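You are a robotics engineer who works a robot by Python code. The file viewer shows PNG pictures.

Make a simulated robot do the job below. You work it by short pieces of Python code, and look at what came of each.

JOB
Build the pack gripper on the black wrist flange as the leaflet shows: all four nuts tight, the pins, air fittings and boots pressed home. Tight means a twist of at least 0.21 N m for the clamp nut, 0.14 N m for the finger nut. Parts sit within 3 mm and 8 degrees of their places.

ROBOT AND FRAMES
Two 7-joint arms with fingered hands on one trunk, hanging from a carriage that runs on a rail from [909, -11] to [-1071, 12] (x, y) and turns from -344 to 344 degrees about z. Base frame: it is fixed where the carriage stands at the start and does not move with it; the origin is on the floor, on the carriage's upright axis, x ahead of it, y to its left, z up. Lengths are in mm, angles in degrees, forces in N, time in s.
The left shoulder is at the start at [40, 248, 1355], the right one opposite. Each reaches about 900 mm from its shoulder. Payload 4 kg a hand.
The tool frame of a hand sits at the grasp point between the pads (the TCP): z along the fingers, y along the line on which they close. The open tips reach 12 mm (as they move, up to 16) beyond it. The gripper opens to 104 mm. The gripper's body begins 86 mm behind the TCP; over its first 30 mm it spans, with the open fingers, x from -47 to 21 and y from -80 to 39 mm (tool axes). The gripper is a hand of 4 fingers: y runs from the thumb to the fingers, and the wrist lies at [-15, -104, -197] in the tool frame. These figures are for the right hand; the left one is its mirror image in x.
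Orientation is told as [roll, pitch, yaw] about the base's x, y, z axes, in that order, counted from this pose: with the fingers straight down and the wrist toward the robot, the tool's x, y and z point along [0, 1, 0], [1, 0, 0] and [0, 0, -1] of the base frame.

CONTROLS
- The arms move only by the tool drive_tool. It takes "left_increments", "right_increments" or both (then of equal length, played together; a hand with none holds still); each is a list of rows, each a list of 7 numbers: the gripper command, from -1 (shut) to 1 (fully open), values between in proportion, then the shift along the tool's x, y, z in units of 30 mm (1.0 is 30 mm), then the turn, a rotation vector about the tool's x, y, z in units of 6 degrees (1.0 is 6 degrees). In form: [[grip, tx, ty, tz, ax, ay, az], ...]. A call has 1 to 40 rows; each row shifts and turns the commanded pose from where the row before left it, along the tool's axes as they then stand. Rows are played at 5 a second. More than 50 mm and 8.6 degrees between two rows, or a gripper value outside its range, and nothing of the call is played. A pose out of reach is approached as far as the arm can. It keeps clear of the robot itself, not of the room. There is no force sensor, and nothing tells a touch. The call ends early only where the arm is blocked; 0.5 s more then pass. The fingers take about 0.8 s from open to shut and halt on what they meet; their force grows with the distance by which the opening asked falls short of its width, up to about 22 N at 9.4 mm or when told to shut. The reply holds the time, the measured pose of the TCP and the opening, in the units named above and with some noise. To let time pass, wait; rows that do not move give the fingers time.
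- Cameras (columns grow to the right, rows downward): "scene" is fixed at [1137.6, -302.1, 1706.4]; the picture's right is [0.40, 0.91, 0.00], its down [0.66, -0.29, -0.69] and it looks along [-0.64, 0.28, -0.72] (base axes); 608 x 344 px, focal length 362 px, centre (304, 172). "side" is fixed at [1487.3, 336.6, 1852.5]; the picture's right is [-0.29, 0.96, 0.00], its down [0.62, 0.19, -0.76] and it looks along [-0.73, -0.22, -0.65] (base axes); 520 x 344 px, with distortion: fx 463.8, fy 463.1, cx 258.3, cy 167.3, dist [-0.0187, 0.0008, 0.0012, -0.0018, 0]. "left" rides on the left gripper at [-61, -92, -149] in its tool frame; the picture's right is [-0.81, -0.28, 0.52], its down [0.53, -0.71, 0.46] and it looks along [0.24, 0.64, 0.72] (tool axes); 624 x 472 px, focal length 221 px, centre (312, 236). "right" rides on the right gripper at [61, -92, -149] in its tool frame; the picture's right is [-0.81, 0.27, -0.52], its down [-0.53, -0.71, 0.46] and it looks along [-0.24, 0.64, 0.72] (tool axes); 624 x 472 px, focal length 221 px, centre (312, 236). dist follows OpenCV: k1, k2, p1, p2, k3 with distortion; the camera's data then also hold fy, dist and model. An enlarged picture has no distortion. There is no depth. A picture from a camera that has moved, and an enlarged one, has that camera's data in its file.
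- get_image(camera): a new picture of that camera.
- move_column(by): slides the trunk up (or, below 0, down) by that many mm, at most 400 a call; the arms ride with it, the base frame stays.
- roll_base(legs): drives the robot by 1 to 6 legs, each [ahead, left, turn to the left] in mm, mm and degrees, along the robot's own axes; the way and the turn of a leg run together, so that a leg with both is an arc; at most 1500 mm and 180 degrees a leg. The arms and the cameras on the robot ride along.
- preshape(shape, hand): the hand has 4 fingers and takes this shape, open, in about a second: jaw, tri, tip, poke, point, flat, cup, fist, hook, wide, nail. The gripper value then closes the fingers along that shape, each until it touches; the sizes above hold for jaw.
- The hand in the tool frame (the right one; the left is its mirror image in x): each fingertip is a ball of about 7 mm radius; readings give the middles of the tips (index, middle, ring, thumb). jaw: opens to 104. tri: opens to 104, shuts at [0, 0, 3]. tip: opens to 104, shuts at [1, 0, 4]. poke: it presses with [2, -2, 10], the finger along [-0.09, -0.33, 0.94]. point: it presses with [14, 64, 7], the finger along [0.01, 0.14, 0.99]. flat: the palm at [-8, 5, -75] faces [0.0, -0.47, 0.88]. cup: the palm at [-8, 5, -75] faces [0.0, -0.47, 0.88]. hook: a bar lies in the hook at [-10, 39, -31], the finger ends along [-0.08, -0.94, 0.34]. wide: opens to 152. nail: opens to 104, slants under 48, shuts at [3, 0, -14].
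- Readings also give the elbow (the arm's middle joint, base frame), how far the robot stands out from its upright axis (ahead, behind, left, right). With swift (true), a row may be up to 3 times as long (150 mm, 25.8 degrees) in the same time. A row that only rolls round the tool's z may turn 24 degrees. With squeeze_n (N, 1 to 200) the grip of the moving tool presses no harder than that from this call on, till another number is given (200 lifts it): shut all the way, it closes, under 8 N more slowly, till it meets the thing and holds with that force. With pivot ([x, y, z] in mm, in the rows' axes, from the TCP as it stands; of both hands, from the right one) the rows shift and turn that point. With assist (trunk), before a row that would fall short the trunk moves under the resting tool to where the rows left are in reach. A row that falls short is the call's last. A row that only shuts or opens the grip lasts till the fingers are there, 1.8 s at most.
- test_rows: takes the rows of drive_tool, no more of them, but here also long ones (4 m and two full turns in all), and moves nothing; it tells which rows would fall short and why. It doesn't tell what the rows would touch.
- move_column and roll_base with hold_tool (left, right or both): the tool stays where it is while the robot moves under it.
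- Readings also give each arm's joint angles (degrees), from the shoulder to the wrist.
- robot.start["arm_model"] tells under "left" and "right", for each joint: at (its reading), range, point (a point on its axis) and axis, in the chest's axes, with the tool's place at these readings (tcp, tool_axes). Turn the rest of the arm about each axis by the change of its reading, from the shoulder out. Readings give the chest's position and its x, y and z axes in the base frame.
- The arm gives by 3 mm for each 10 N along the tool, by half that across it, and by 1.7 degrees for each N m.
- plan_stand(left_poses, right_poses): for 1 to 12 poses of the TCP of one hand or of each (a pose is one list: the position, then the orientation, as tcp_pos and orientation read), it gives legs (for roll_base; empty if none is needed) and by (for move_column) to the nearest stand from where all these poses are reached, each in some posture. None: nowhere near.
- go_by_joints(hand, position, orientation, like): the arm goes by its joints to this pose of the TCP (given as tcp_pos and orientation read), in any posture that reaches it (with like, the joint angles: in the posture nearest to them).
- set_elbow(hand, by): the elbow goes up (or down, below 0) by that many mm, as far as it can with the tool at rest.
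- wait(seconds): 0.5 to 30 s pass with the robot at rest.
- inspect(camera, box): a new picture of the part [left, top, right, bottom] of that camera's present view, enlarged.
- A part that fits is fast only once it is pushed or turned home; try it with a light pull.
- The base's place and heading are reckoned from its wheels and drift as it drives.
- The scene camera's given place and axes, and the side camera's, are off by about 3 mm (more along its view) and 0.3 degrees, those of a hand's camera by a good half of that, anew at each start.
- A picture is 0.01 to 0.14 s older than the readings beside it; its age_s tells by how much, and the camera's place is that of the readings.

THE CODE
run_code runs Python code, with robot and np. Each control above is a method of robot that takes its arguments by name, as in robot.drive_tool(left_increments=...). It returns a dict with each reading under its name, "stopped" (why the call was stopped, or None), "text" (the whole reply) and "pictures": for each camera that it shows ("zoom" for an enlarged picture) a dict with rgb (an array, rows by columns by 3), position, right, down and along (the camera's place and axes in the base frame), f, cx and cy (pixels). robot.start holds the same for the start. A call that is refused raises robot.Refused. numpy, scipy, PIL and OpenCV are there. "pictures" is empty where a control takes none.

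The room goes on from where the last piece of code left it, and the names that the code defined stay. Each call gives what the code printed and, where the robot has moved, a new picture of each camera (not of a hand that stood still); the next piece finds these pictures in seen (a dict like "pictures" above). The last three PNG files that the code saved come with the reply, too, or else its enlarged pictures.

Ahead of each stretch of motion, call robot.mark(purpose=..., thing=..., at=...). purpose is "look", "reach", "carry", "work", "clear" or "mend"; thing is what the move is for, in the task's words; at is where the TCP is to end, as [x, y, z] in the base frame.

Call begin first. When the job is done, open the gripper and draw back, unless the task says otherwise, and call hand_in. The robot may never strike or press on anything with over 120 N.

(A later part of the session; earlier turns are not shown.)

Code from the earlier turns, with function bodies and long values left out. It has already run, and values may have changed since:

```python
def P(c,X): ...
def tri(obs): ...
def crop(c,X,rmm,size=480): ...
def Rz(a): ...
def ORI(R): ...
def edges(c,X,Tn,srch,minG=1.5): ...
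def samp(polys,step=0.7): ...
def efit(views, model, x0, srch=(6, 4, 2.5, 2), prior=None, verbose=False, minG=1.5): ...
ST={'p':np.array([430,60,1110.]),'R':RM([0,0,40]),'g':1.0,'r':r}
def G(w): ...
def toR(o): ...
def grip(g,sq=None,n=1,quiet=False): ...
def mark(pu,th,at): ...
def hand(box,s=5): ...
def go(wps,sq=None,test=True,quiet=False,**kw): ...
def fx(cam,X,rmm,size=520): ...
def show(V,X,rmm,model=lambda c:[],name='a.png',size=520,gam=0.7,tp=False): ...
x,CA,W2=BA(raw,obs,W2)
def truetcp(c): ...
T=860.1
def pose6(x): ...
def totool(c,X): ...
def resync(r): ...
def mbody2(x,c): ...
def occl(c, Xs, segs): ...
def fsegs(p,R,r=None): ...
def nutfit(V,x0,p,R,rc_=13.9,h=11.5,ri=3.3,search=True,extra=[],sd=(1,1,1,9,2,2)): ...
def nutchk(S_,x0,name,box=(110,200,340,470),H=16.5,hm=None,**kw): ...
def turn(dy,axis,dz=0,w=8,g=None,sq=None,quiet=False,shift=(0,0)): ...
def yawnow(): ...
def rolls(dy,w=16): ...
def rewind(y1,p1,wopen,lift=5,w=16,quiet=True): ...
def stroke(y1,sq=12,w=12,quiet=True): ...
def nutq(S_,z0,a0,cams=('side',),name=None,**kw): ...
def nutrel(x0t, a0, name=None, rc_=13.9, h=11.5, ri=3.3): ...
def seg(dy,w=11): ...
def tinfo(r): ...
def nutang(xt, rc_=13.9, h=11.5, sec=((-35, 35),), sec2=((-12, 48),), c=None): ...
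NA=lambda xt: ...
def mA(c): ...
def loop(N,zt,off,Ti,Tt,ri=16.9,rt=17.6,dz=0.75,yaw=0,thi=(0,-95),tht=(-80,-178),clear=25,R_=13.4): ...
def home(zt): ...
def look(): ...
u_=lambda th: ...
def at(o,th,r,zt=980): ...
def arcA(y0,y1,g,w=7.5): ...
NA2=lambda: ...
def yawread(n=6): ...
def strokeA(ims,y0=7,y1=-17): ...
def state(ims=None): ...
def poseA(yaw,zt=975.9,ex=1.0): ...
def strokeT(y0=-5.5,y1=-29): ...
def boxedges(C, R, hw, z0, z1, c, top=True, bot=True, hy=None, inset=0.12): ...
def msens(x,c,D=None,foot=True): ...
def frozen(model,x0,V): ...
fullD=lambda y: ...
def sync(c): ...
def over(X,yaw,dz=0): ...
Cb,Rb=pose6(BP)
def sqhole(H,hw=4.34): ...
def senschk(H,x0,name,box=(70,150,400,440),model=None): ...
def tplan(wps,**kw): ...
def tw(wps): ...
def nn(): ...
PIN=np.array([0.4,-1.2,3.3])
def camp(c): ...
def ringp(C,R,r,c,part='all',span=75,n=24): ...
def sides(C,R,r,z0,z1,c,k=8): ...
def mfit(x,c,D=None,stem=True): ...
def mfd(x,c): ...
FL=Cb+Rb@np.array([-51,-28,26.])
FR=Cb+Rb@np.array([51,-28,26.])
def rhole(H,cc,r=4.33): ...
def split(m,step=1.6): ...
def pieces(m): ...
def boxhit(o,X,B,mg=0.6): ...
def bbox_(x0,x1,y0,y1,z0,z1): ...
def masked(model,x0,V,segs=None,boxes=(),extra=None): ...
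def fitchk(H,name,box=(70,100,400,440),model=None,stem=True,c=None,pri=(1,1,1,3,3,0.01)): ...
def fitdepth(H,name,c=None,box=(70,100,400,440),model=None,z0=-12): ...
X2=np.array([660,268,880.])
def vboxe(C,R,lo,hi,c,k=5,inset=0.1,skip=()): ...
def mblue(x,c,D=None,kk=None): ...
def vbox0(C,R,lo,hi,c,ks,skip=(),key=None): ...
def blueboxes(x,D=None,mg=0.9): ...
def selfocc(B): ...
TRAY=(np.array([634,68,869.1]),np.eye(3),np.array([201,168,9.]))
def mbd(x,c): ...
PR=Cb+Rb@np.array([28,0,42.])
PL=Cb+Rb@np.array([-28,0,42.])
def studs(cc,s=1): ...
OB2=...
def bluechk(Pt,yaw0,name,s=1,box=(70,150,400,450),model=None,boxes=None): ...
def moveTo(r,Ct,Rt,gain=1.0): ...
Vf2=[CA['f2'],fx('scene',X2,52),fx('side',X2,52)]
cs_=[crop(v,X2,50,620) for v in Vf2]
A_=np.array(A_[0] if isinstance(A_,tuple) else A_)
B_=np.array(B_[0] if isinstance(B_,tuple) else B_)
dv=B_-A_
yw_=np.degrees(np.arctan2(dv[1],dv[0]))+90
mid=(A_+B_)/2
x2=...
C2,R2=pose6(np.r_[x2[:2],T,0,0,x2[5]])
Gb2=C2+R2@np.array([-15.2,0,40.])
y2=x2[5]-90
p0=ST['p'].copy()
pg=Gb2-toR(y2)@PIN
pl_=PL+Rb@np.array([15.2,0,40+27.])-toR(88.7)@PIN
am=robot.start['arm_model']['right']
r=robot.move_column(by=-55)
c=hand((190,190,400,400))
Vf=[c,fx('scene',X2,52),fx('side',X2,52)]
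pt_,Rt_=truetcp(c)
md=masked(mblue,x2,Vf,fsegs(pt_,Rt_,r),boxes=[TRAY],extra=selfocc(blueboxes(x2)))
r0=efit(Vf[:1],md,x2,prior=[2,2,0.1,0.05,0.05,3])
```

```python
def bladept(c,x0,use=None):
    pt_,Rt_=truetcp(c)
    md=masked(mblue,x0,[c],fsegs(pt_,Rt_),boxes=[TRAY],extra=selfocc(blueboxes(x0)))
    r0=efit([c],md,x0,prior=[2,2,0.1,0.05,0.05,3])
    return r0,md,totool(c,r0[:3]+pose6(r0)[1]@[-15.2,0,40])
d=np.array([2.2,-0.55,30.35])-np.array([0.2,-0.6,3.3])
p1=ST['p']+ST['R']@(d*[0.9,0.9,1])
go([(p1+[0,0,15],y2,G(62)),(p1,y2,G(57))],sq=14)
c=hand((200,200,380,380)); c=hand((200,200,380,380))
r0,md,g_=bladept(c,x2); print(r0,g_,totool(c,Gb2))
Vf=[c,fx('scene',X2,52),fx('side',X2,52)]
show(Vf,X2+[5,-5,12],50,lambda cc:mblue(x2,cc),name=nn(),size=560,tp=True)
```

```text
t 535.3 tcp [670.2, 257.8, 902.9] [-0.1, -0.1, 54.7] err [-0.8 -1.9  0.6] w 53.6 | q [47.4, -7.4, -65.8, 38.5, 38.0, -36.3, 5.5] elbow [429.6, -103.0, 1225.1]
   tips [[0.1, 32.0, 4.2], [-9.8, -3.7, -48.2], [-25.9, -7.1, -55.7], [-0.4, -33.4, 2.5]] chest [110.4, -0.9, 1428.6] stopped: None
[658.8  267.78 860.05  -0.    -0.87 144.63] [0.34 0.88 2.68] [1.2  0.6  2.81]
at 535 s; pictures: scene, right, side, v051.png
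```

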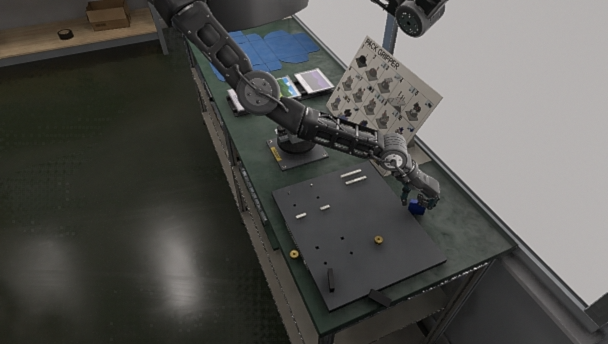

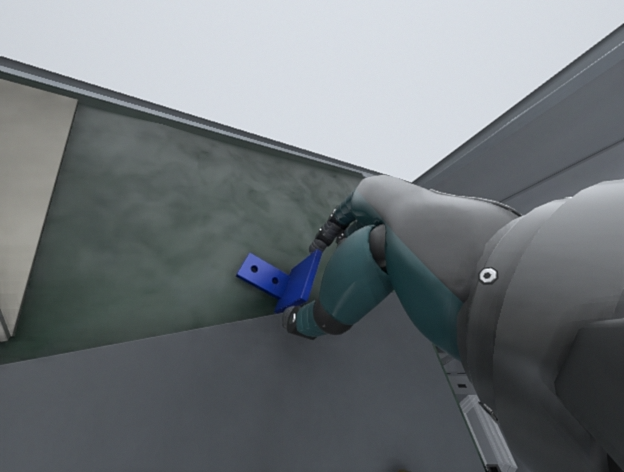

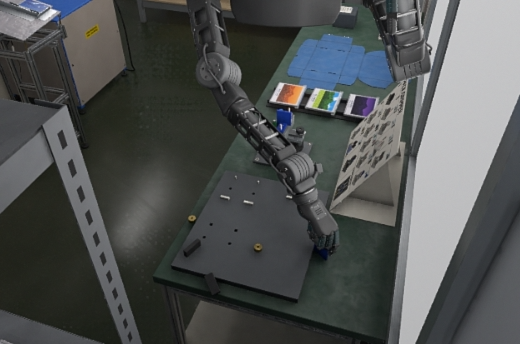

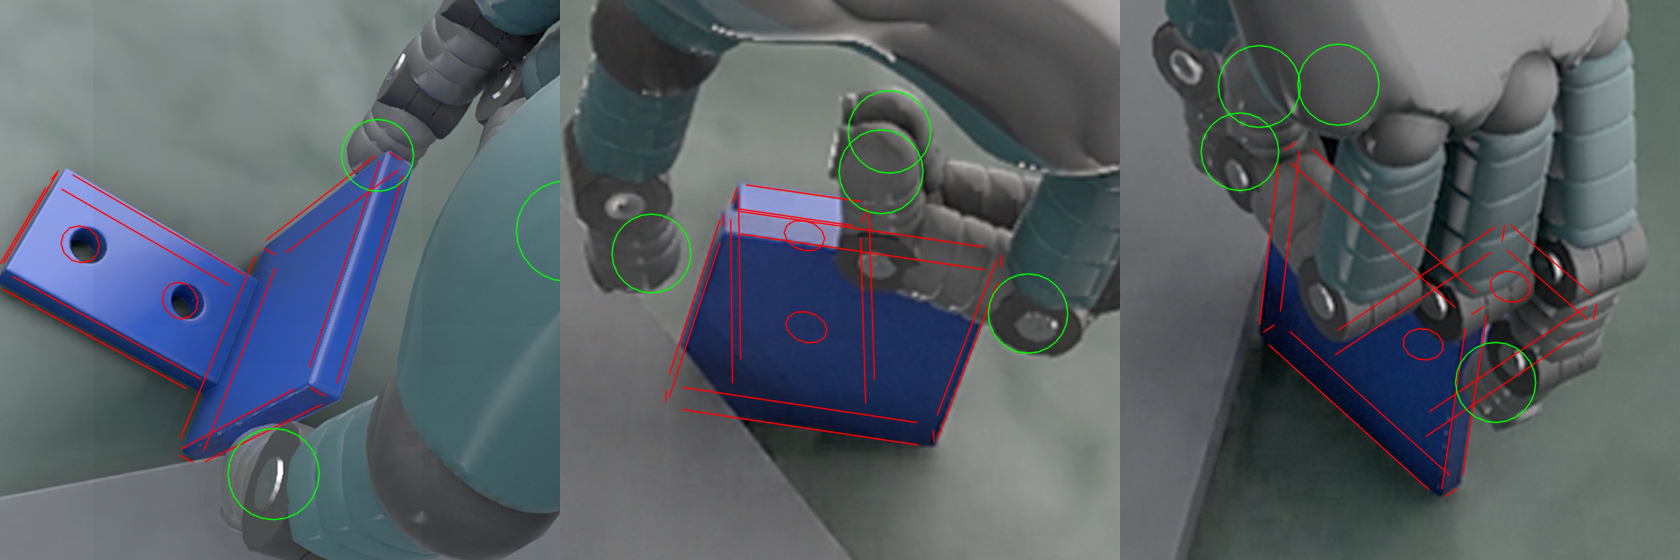

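```python
p1=ST['p']+ST['R']@np.array([0.4,1.0,-0.3])
go([(p1,y2,G(54))],quiet=True)
grip(-1,14,n=4)
mark('carry','blue finger',pl_)
go([(p1+[0,0,8],y2,-1)],v=4)
c=hand((200,200,380,380))
Vf=[c,fx('scene',X2,52),fx('side',X2,52)]
pt_,Rt_=truetcp(c)
x0=x2+[0,0,7.5,0,0,0]
md=masked(mblue,x0,Vf,fsegs(pt_,Rt_),boxes=[TRAY],extra=selfocc(blueboxes(x0)))
r1=efit(Vf,md,x0,prior=[2,2,2,4,4,4],srch=(12,8,4,2.5,2)); print(r1,totool(c,r1[:3]+pose6(r1)[1]@[-15.2,0,40]))
show(Vf,X2+[5,-5,18],50,lambda cc:md(r1,cc),name=nn(),size=560)
```

```text
t 537.9 tcp [670.5, 259.7, 903.3] [-0.1, -0.1, 54.7] err [-0.8 -1.   0.7] w 42.7 | q [48.5, -7.8, -68.2, 37.1, 40.1, -35.2, 6.0] elbow [429.4, -101.6, 1226.5]
   tips [[0.0, 27.9, 3.8], [-9.6, -3.8, -57.1], [-24.8, -6.3, -64.8], [-0.2, -28.7, 2.8]] chest [110.6, -1.0, 1428.6] stopped: None
t 539.1 tcp [669.6, 260.3, 911.2] [-0.1, -0.2, 54.6] err [-1.7 -0.4  0.6] w 42.7 | q [51.3, -5.5, -75.1, 40.4, 43.9, -35.3, 10.9] elbow [441.6, -111.3, 1237.5]
   tips [[0.0, 27.9, 3.8], [-9.1, -2.9, -58.2], [-25.0, -4.3, -66.4], [-0.2, -28.7, 2.8]] chest [110.9, -1.0, 1427.9] stopped: None
[658.68 267.4  868.01  -1.    -1.29 144.78] [-0.59 -0.06  2.57]
at 539 s; pictures: scene, right, side, v052.png
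```

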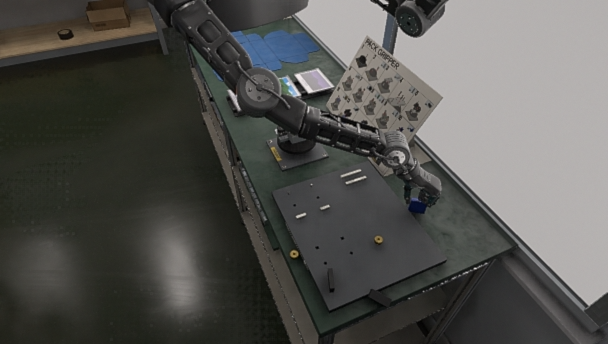

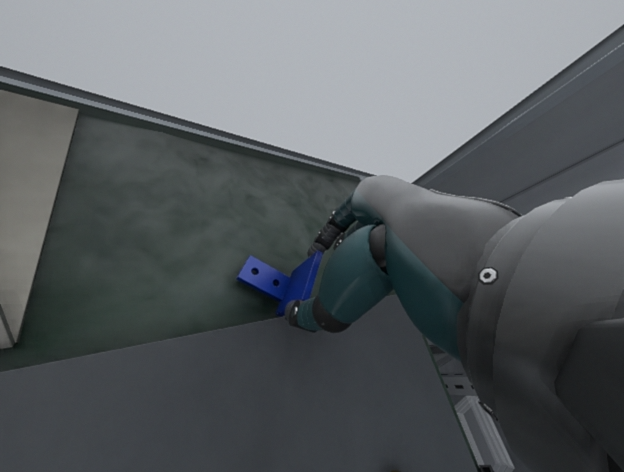

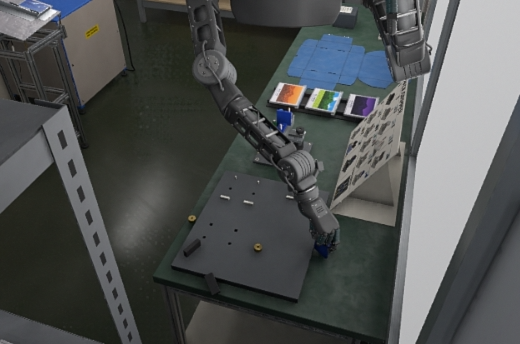

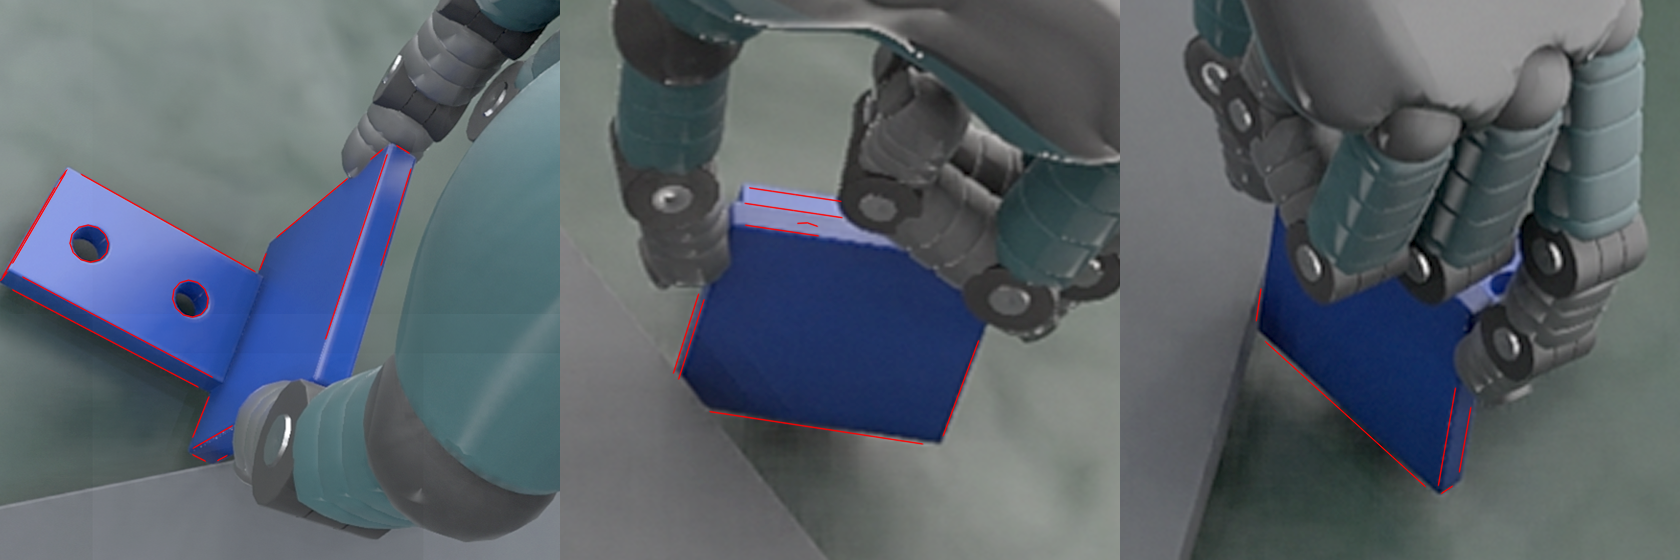

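```python
pt_,Rt_=truetcp(c); Cs,Rs=pose6(r1); fb=totool(c,Cs); Rin=Rt_.T@Rs
RL=Rb@Rz(180)
Rw=RL@Rin.T
pt=PL+[0,0,27.5]-Rw@fb
print(pt,ORI(Rw))
r=robot.move_column(by=55); resync(r)
go([(np.array([600,215,1030.]),62,-1),(np.array([400,105,1096.]),82,-1),(pt+[14,12,34],Rw,-1),(pt+[0,2,22],Rw,-1),(pt,Rw,-1)],blend=14)
xR=np.r_[PR,0,0,-1.6]
OB3=OB2+blueboxes(xR)
c,r1=bluechk(PL,178.7,nn(),s=-1,box=(130,150,420,460),model=mbody2,boxes=OB3)
```

```text
[ 260.52   51.18 1061.83] [ 1.56 -0.28 88.58]
ridden cmd [671.36 259.8  963.8 ] [ 0.   0.  54.9]
t 540.4 tcp [670.6, 260.3, 964.8] [-0.1, -0.3, 54.7] err [-0.4  0.3  0.5] w 42.7 | q [51.9, -5.3, -76.6, 40.7, 44.8, -35.2, 11.7] elbow [445.4, -110.0, 1292.0]
   tips [[0.0, 27.9, 3.8], [-9.1, -2.9, -58.2], [-25.0, -4.3, -66.4], [-0.2, -28.7, 2.8]] chest [111.0, -1.9, 1481.1] stopped: None
   base [111.6, 0.7, 14.2] stands out [743.0, 94.0, 378.0, 310.0] left elbow [361.8, 383.0, 1363.1]
t 543.7 tcp [257.9, 52.5, 1060.3] [1.3, -0.2, 88.4] err [-2.6  1.3 -1.5] w 42.1 | q [34.2, 41.6, -98.1, 138.7, 13.0, -58.9, 28.6] elbow [397.4, -385.6, 1262.7]
   tips [[0.0, 27.9, 3.8], [-9.1, -2.9, -58.2], [-25.0, -4.3, -66.4], [-0.2, -28.7, 2.8]] chest [109.3, -1.2, 1484.6] stopped: None
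Traceback (most recent call last):
  File "code246", line 10, in <module>
    c,r1=bluechk(PL,178.7,nn(),s=-1,box=(130,150,420,460),model=mbody2,boxes=OB3)
         ~~~~~~~^^^^^^^^^^^^^^^^^^^^^^^^^^^^^^^^^^^^^^^^^^^^^^^^^^^^^^^^^^^^^^^^^
  File "code237", line 18, in bluechk
    c=hview(box,model=model or mA)
  File "code114", line 13, in hview
    cc=handcam(c,HE,y); X,Tn=samp(model(cc)); e,n,ok,b=edges(cc,X,Tn,s,1.5)
                                  ~~~~~^^^^
TypeError: mbody2() missing 1 required positional argument: 'c'
at 544 s; pictures: scene, right, left, side, 4089_zoom.png, 4090_zoom.png, 4091_zoom.png
```

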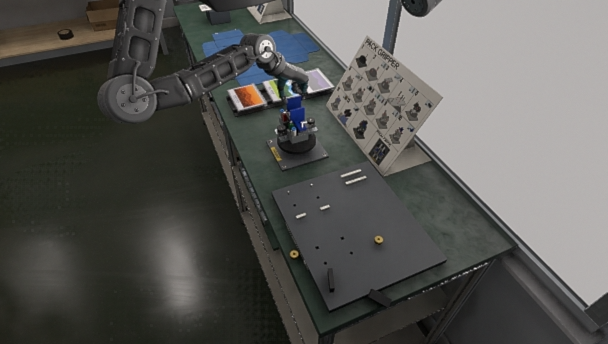

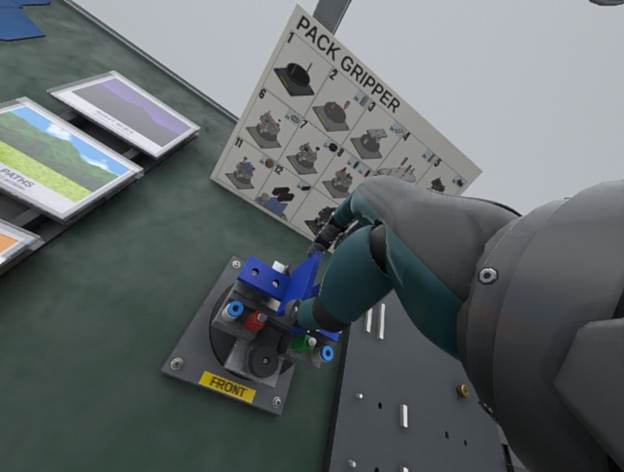

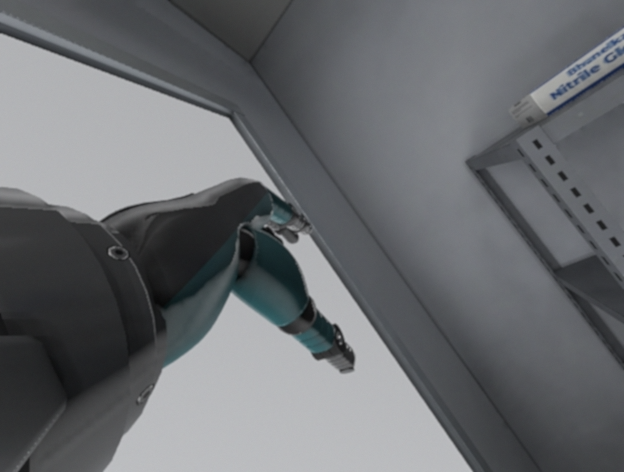

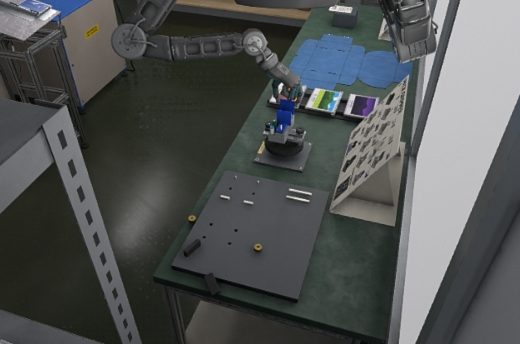

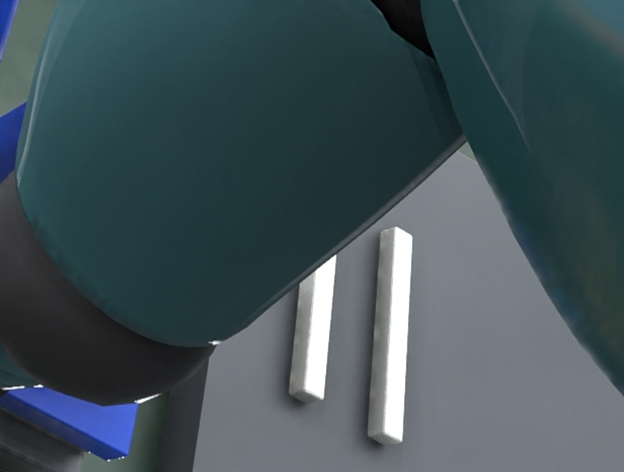

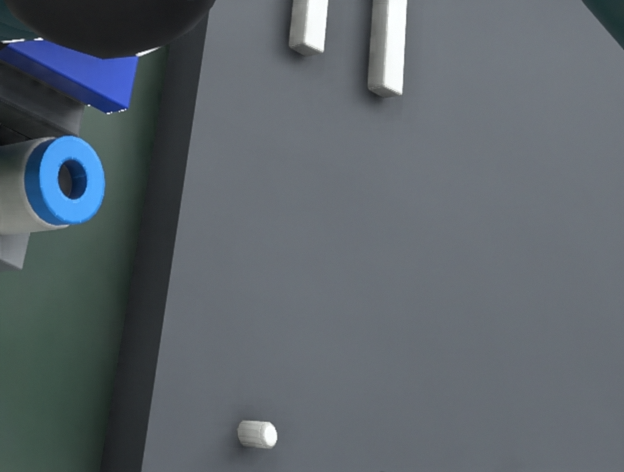

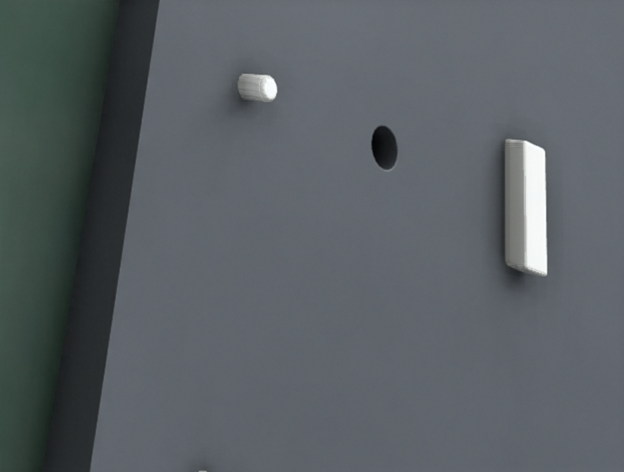

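```python
def caps(cc):
    m=[]
    for H in (FL,FR):
        m+=ringp(H+[0,0,25.2],Rb,6.53,cc)+ringp(H+[0,0,25.2],Rb,2.9,cc,n=12)
    return m
def mA2(cc): return list(mA(cc))+caps(cc)
c,r1=bluechk(PL,178.7,nn(),s=-1,box=(150,220,360,430),model=mA2,boxes=OB3)
show([c],Cb+[-20,-20,40],60,mA2,name=nn(),size=800)
```

```text
hview [-2.01 -0.13 -0.97  0.05 -0.09  0.  ] ['bolt1', 'bolt3', 'bolt4'] 0.27
blue [ 242.32   52.59 1015.97   -0.16   -0.94  178.65] peg hole [-3.55  1.06 24.22] stud hole [-3.55  1.08 23.86]
blue [ 242.09   52.19 1017.06   -0.38    0.59  179.25] peg hole [-3.77  0.65 25.32] stud hole [-3.77  0.45 25.54]
at 544 s; pictures: v054.png
```

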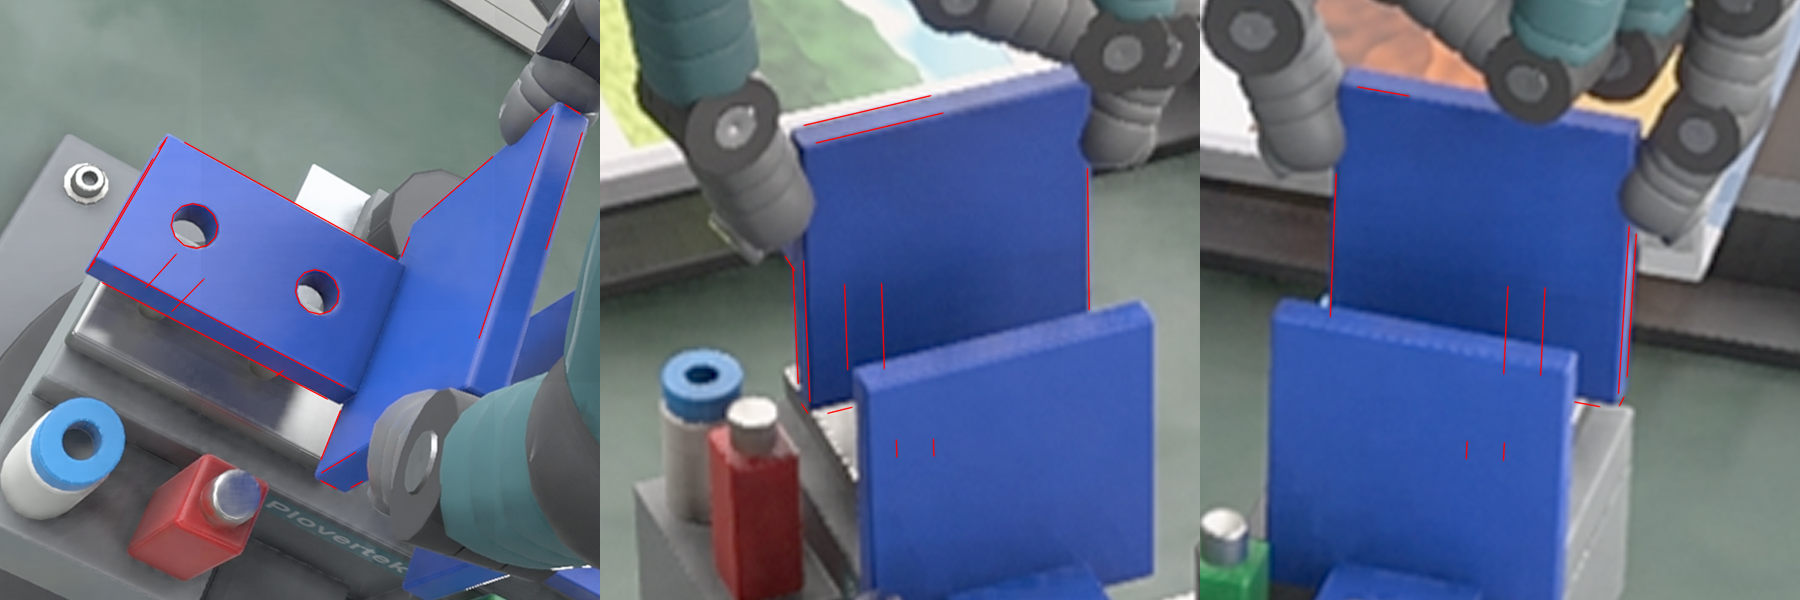

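```python
ra=r1.copy(); ra[:3]+=[-0.1,-0.3,0.8]; ra[4]=-0.1
pt_,Rt_=truetcp(c); Cs,Rs=pose6(ra); fb=totool(c,Cs); Rin=Rt_.T@Rs
p1=ST['p']+Rb@np.array([3.0,-0.65,-0.4])
go([(p1,None,-1)],v=4)
c,r1=bluechk(PL,178.7,nn(),s=-1,box=(150,220,360,430),model=mA2,boxes=OB3)
```

```text
t 544.3 tcp [261.7, 52.9, 1059.8] [1.3, -0.2, 88.4] err [-1.8  2.4 -1.6] w 42.1 | q [34.7, 41.9, -97.7, 138.6, 14.0, -58.6, 28.2] elbow [398.6, -386.5, 1267.0]
   tips [[0.0, 27.9, 3.8], [-9.1, -2.9, -58.2], [-25.0, -4.3, -66.4], [-0.2, -28.7, 2.8]] chest [109.4, -1.2, 1484.6] stopped: None
hview [-0.12 -0.44 -0.04  0.05 -0.11  0.01] ['bolt1', 'bolt3', 'bolt4'] 0.22
blue [ 246.79   52.31 1018.     -1.28    0.44  179.14] peg hole [ 0.92  0.88 26.26] stud hole [ 0.92  0.72 26.42]
blue [ 246.8    52.5  1018.33   -0.52    0.69  179.32] peg hole [ 0.93  1.06 26.59] stud hole [ 0.94  0.83 26.85]
at 544 s; pictures: scene, right, side, v056.png
```

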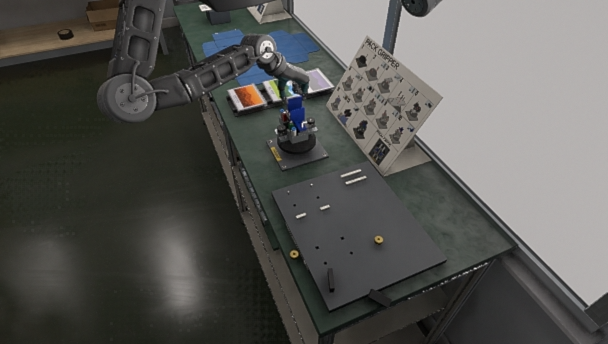

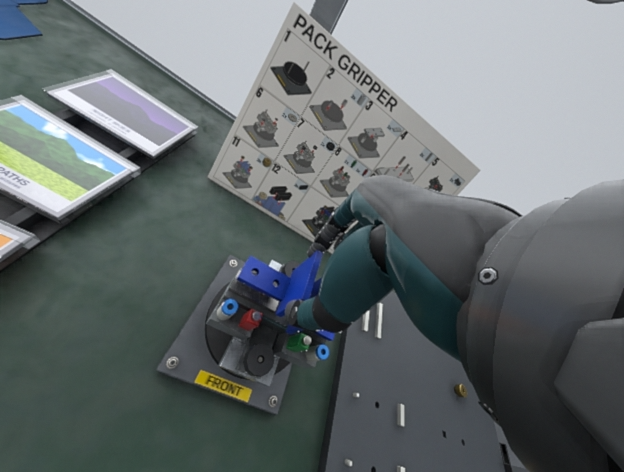

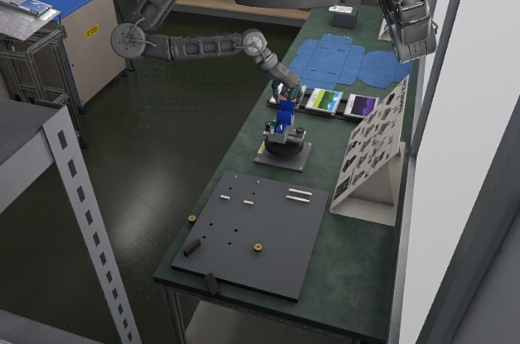

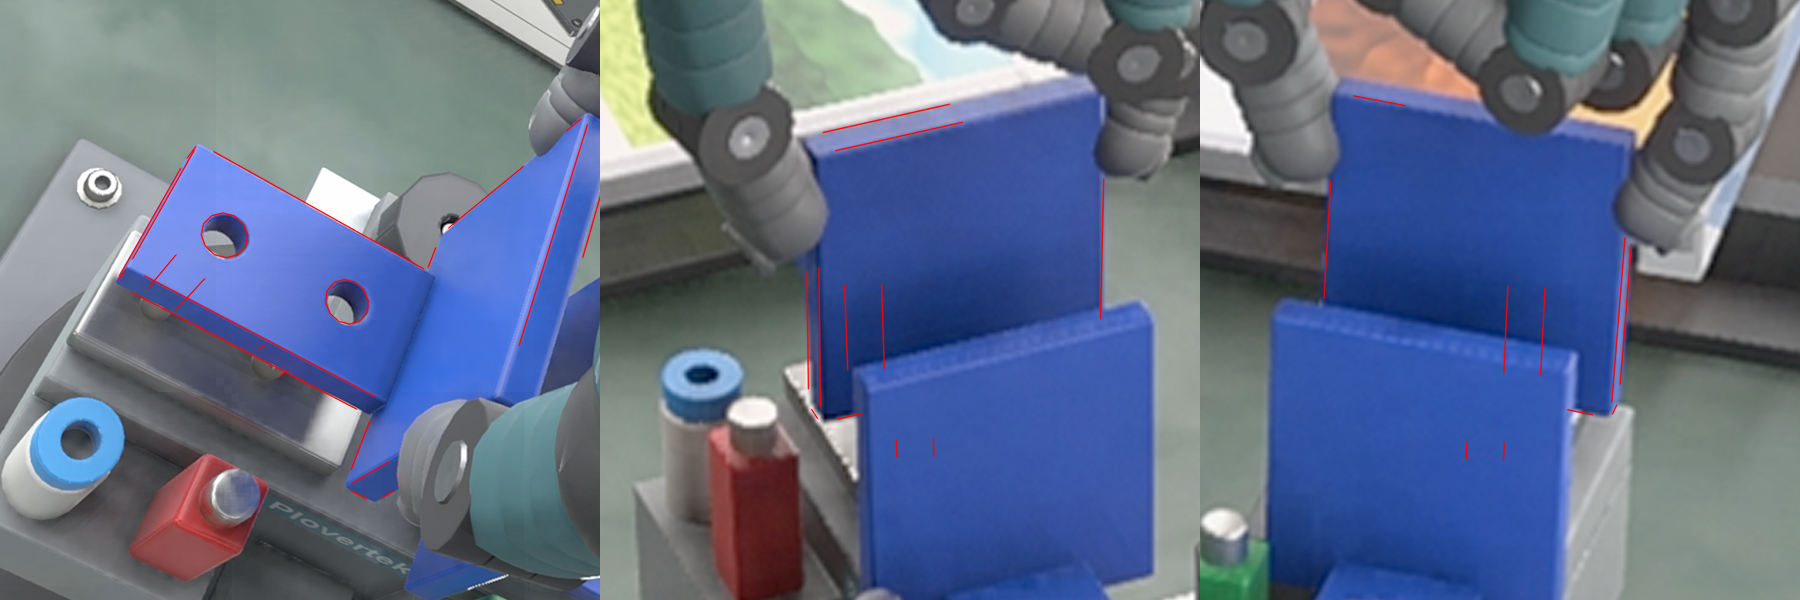

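```python
pt_,Rt_=truetcp(c); Cs,Rs=pose6(r1); fb=totool(c,Cs); Rin=Rt_.T@Rs
p0=ST['p'].copy()
go([(p0+[-0.7,-0.8,-2.0],None,-1),(p0+[-0.7,-0.8,-8.0],None,-1)],v=2.0,blend=0.5)
c,r1=bluechk(PL,178.7,nn(),s=-1,box=(150,220,360,430),model=mA2,boxes=OB3)
```

```text
t 545.5 tcp [260.7, 51.4, 1053.7] [1.3, -0.2, 88.4] err [-2.1  1.7  0.3] w 42.1 | q [34.0, 42.0, -98.1, 137.8, 13.0, -57.7, 28.2] elbow [397.2, -387.3, 1265.7]
   tips [[0.0, 27.9, 3.8], [-9.1, -2.9, -58.2], [-25.0, -4.3, -66.4], [-0.2, -28.7, 2.8]] chest [109.3, -1.2, 1484.6] stopped: None
hview [-0.97 -0.68 -1.08  0.02 -0.1   0.03] ['bolt1', 'bolt3', 'bolt4'] 0.27
blue [ 244.91   51.23 1010.6    -1.19    0.45  179.12] peg hole [-0.93 -0.25 18.86] stud hole [-0.93 -0.4  19.02]
blue [ 244.99   51.3  1010.99   -0.64    0.74  179.44] peg hole [-0.85 -0.18 19.25] stud hole [-0.85 -0.45 19.53]
at 546 s; pictures: scene, right, side, v057.png
```

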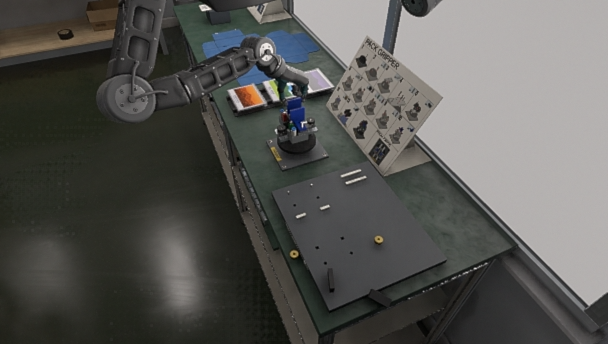

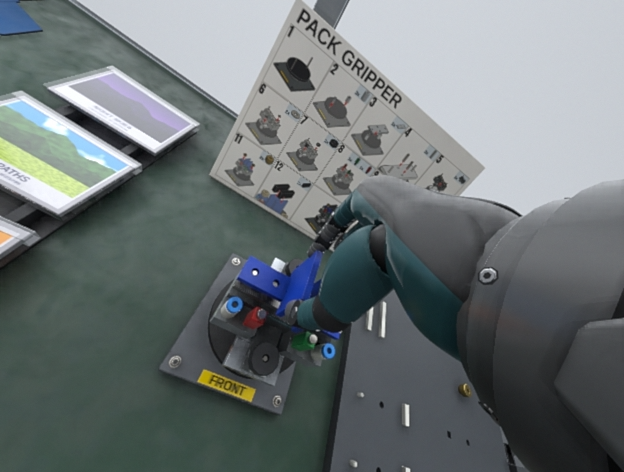

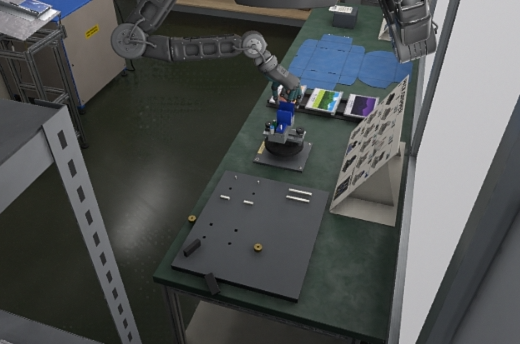

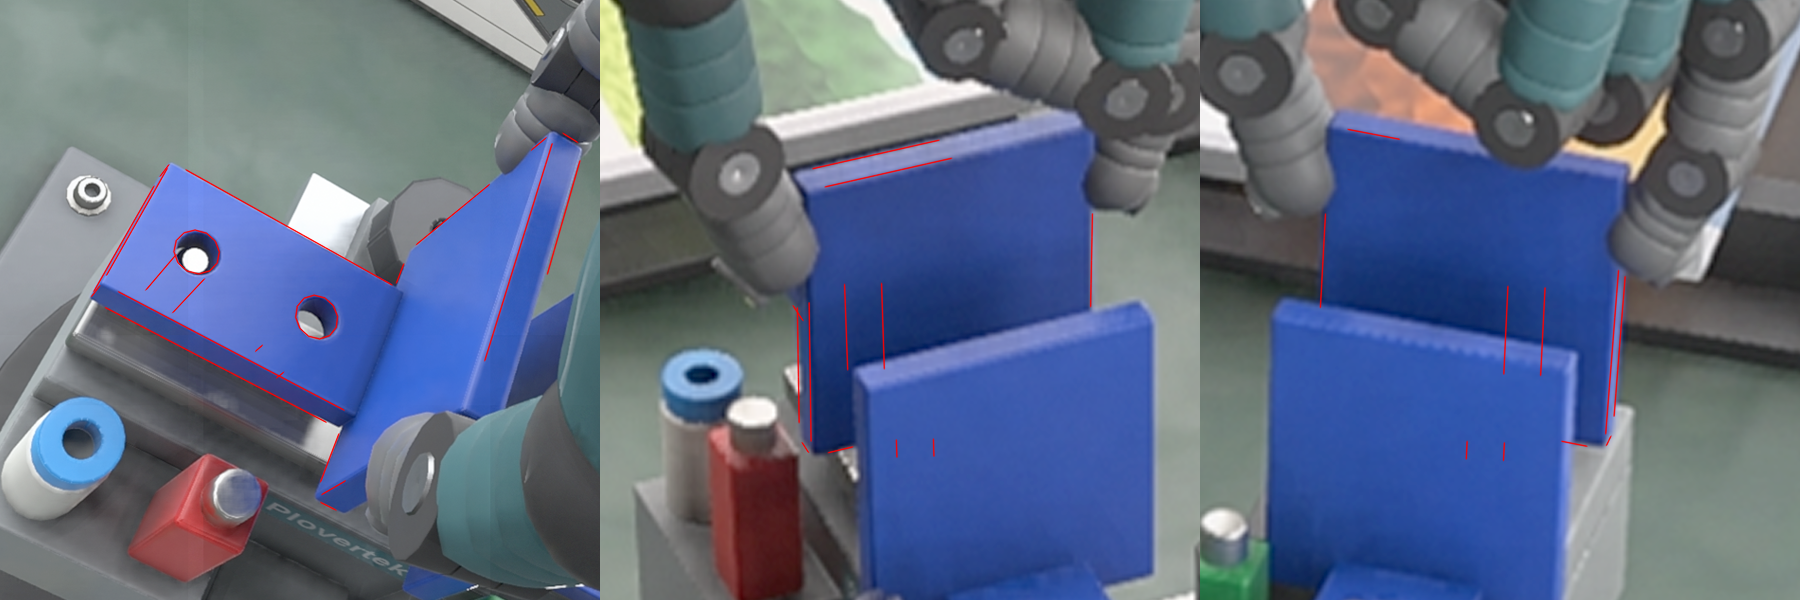

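```python
pt_,Rt_=truetcp(c); Cs,Rs=pose6(r1); fb=totool(c,Cs); Rin=Rt_.T@Rs
p0=ST['p'].copy()
mark('carry','blue finger',p0+[0.5,0.2,-20])
go([(p0+[0.5,0.2,-6],None,-1),(p0+[0.5,0.2,-20.0],None,-1)],v=2.8,blend=1)
c,r1=bluechk(PL,178.7,nn(),s=-1,box=(130,220,360,450),model=mA2,boxes=OB3)
```

```text
t 547.8 tcp [261.1, 53.1, 1033.3] [1.4, -0.2, 88.5] err [-2.2  3.2 -0.1] w 40.6 | q [32.8, 41.8, -98.6, 134.7, 11.8, -55.0, 27.8] elbow [391.5, -386.5, 1261.3]
   tips [[0.2, 25.6, 4.0], [-9.1, -2.9, -58.2], [-25.0, -4.3, -66.4], [-0.8, -27.6, 2.2]] chest [109.3, -1.3, 1484.7] stopped: None
hview [-1.11 -0.73 -0.56 -0.01  0.01 -0.07] ['bolt1', 'bolt3', 'bolt4'] 0.44
blue [245.73  51.68 991.95  -0.67   0.51 178.95] peg hole [-0.12  0.22  0.2 ] stud hole [-0.12  0.13  0.39]
blue [243.62  50.5  990.72  -0.71   0.84 179.91] peg hole [-2.2  -1.   -1.02] stud hole [-2.2  -1.46 -0.7 ]
at 548 s; pictures: scene, right, side, v058.png
```

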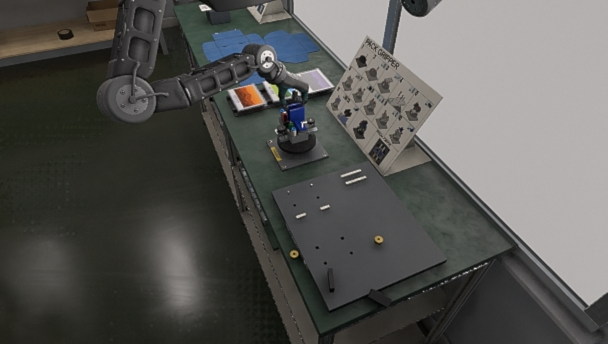

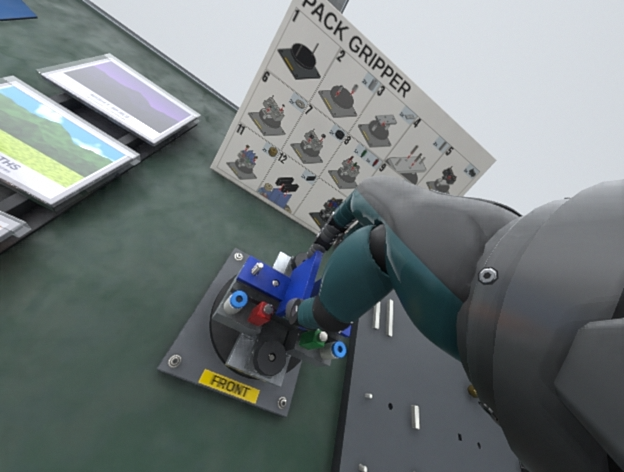

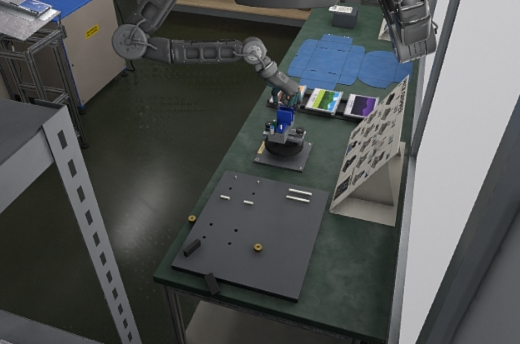

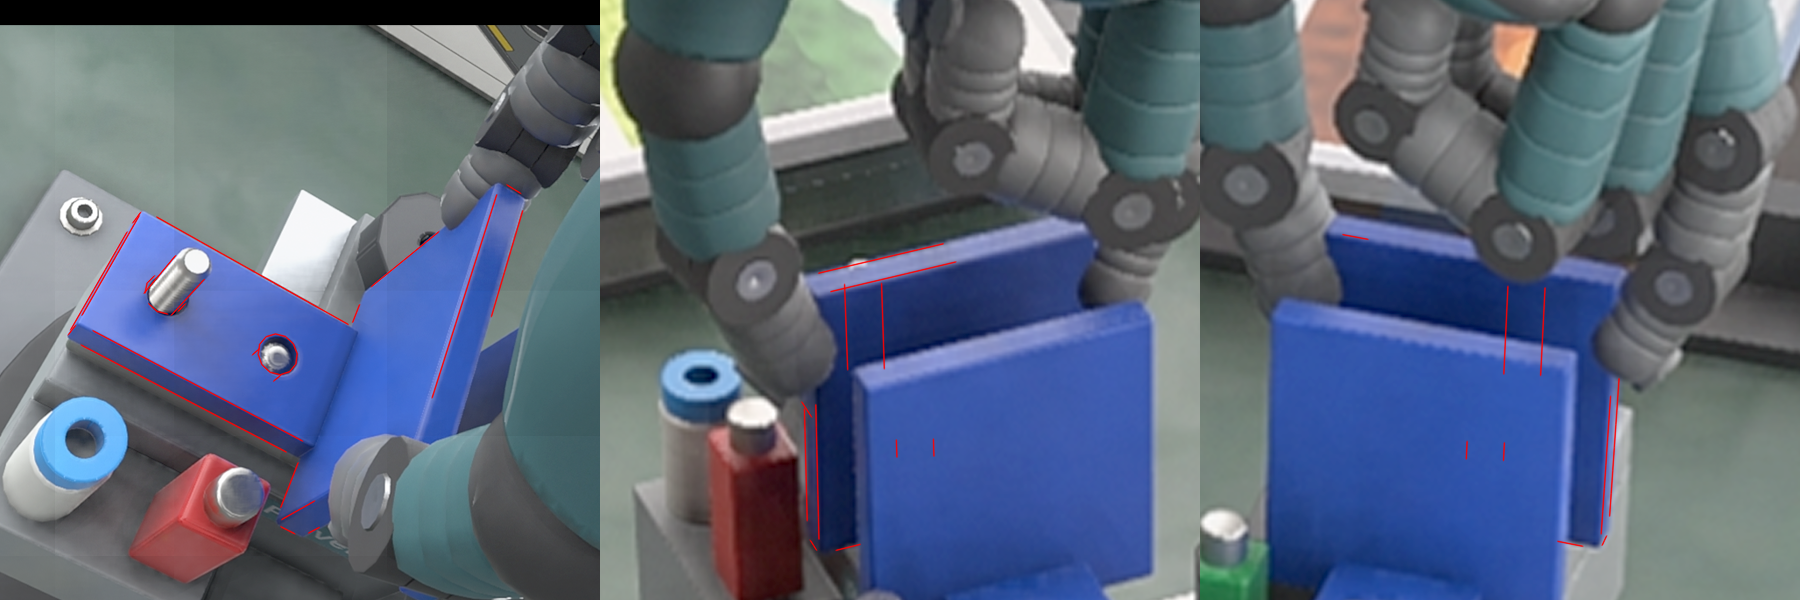

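```python
ND=dict(R=11.2,H=16.5,hk=11.5,ri=3.2,rc=7.)
def mbr(x,c,D=None,collar=False,nb=5):
    D=D or ND; C,R=pose6(x)
    a=np.radians(np.arange(13)*30.); V_=np.array([np.cos(a),np.sin(a),0*a]).T*D['R']
    m=[]
    for i in range(12):
        p,q=V_[i]*0.85+V_[i+1]*0.15,V_[i]*0.15+V_[i+1]*0.85
        m.append((np.array([C+R@(p+[0,0,D['H']]),C+R@(q+[0,0,D['H']])]),3))
        m.append((np.array([C+R@(p+[0,0,D['H']-D['hk']]),C+R@(q+[0,0,D['H']-D['hk']])]),3))
    m+=ringp(C+R[:,2]*D['H'],R,D['ri'],c,n=12)
    m+=sides(C,R,D['R']*0.985,D['H']-D['hk']+1.5,D['H']-1.5,c,4)
    if collar: m+=ringp(C,R,D['rc'],c,'front',60,12)
    return m
def nutself(x,D=None):
    D=D or ND; C,R=pose6(x)
    def f(v,mid):
        o=R.T@(camp(v)-C); X=(mid-C)@R; out=np.zeros(len(mid),bool)
        for t in np.linspace(0.3,22,50):
            d=o-X; Q=X+d/np.linalg.norm(d,axis=1)[:,None]*t
            out|=(np.hypot(Q[:,0],Q[:,1])<D['R']*0.966-0.35)&(Q[:,2]>D['H']-D['hk']+0.15)&(Q[:,2]<D['H']-0.15)
        return out
    return f
def brfit(V,x0,segs=None,boxes=(),prior=(1.5,1.5,1,2,2,8),search=True,collar=False):
    x0=np.array(x0,float); best=None
    for a in ((0,7.5,15,22.5) if search else (0,)):
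        xx=x0+[0,0,0,0,0,a]
        md=masked(lambda x,cc:mbr(x,cc,collar=collar),xx,V,segs,boxes,extra=nutself(xx))
        try: r=efit([v for v in V if len(md(xx,v))>3],md,xx,prior=list(prior))
        except Exception as e: print(e); continue
        sc=0
        for v in V:
            m=md(r,v)
            if len(m)<4: continue
            X,Tn=samp(m); e,n,ok,b=edges(v,X,Tn,2.5*v.get('k',1),1.5)
            uv=P(v,X); dd=np.abs(((e-uv)*n).sum(1)); sc+=np.sum(np.where(ok,np.minimum(dd,2),2))/len(X)
        if best is None or sc<best[0]: best=(sc,r,md)
    return best[1],best[2]
B1=np.array([659.5,-120.7,T]);B2=np.array([719.7,97.9,878.1])
for nm_,B in (('b1',B1),('b2',B2)):
    V=[CA['brb'],fx('scene',B+[0,0,10],24),fx('side',B+[0,0,10],24)]
    r,md=brfit(V[1:],np.r_[B,0,0,0],boxes=[TRAY] if nm_=='b1' else (),prior=(2,2,0.3,0.1,0.1,8),collar=True)
    nk=list(ND)
    f=lambda x,cc:mbr(np.r_[x[:2],B[2],0,0,x[2]],cc,dict(zip(nk,x[3:])),collar=True)
    y_=np.r_[r[:2],r[5],list(ND.values())]
    md=masked(f,y_,V,None,[TRAY] if nm_=='b1' else (),extra=nutself(r))
    y_=efit(V[1:],md,y_,prior=[1,1,5,.5,1,1,.5,1]); print(nm_,r,y_)
    globals()['x'+nm_+'n']=np.r_[y_[:2],B[2],0,0,y_[2]]
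    show(V,B+[0,0,10],22,lambda cc:md(y_,cc),name=nn(),size=520)
```

```text
b1 [ 659.55 -120.7   859.9    -0.01    0.      6.86] [ 659.58 -120.73   12.8    10.9    16.24   11.23    3.33    6.48]
b2 [720.04  97.67 878.04  -0.02   0.     7.44] [720.05  97.68  -0.32  10.91  16.25  10.98   3.33   6.73]
at 548 s; pictures: v059.png, v060.png
```

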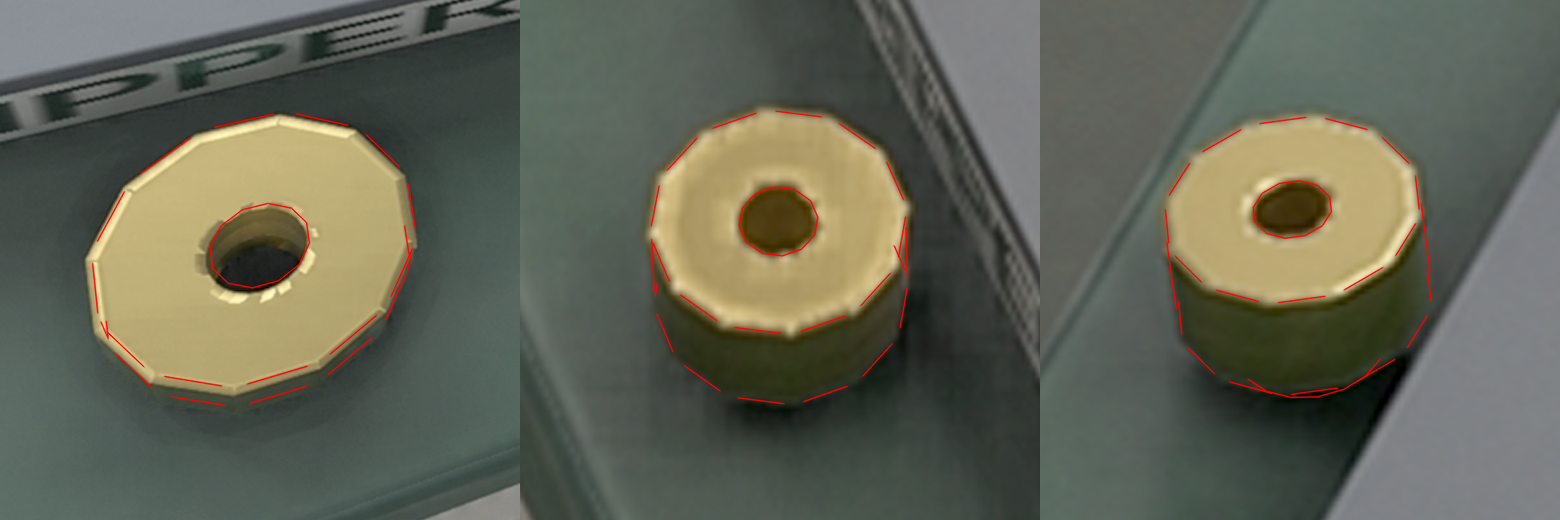

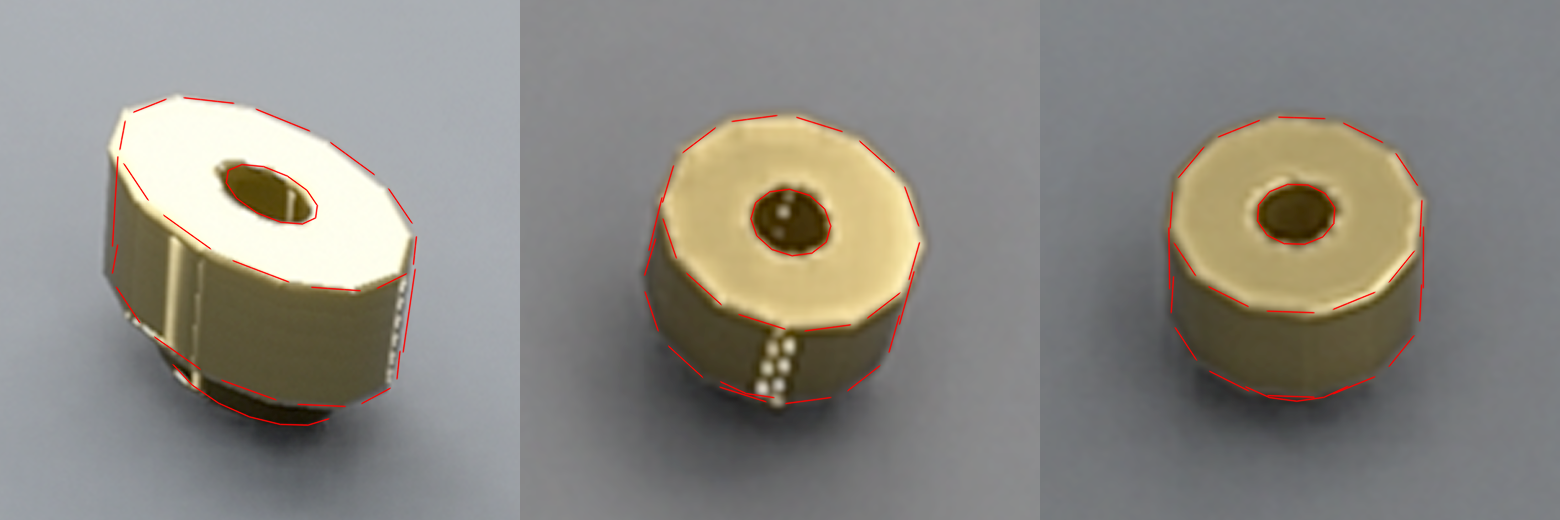

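```python
ND=dict(R=10.95,H=16.25,hk=11.1,ri=3.33,rc=6.6)
p0=ST['p'].copy()
Gn=xb2n[:3]+[0,0,11.3]; yn=44.7
ph=Gn-toR(yn)@PIN+[0,0,20]
print(tw([(p0+[0,0,32],88,0),(np.array([420,70,1070.]),70,0),(ph+[-12,0,45],yn,0),(ph,yn,0),(ph-[0,0,20],yn,0)]))
mark('clear','blue finger',p0+[0,0,32])
go([(p0+[0,0,0.5],None,G(57))],sq=200,quiet=True)
go([(p0+[0,0,34],88,G(58))],quiet=True,ease=False)
mark('reach','finger nut',ph)
go([(np.array([420,70,1070.]),70,G(40)),(ph+[-12,0,45],yn,G(34)),(ph,yn,G(34))])
c=hand((200,200,400,380)); c=hand((220,230,360,360))
pt_,Rt_=truetcp(c)
r,md=brfit([c],xb2n,fsegs(pt_,Rt_),prior=(2,2,0.1,0.05,0.05,5),search=False); print(r,totool(c,Gn),totool(c,r[:3]+[0,0,11.3]))
show([c,fx('scene',Gn,40),fx('side',Gn,40)],Gn,30,lambda cc:md(xb2n,c) if cc is c else mbr(xb2n,cc),name=nn(),size=520)
```

```text
every row is in reach
t 553.3 tcp [719.9, 99.4, 913.4] [0.1, -0.3, 44.6] err [-1.3  1.2  0.7] w 33.7 | q [47.3, 15.2, -78.3, 53.1, 42.9, -29.4, 20.0] elbow [455.7, -229.7, 1271.1]
   tips [[-0.8, 24.5, 4.0], [-9.1, -4.0, -46.5], [-25.2, -6.6, -55.6], [-0.2, -26.0, 3.9]] chest [109.3, -1.2, 1485.0] stopped: None
[720.46  97.25 878.11  -0.    -0.01  -4.34] [-1.2  -1.82 23.85] [-1.79 -1.83 23.84]
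at 553 s; pictures: scene, right, side, v061.png
```

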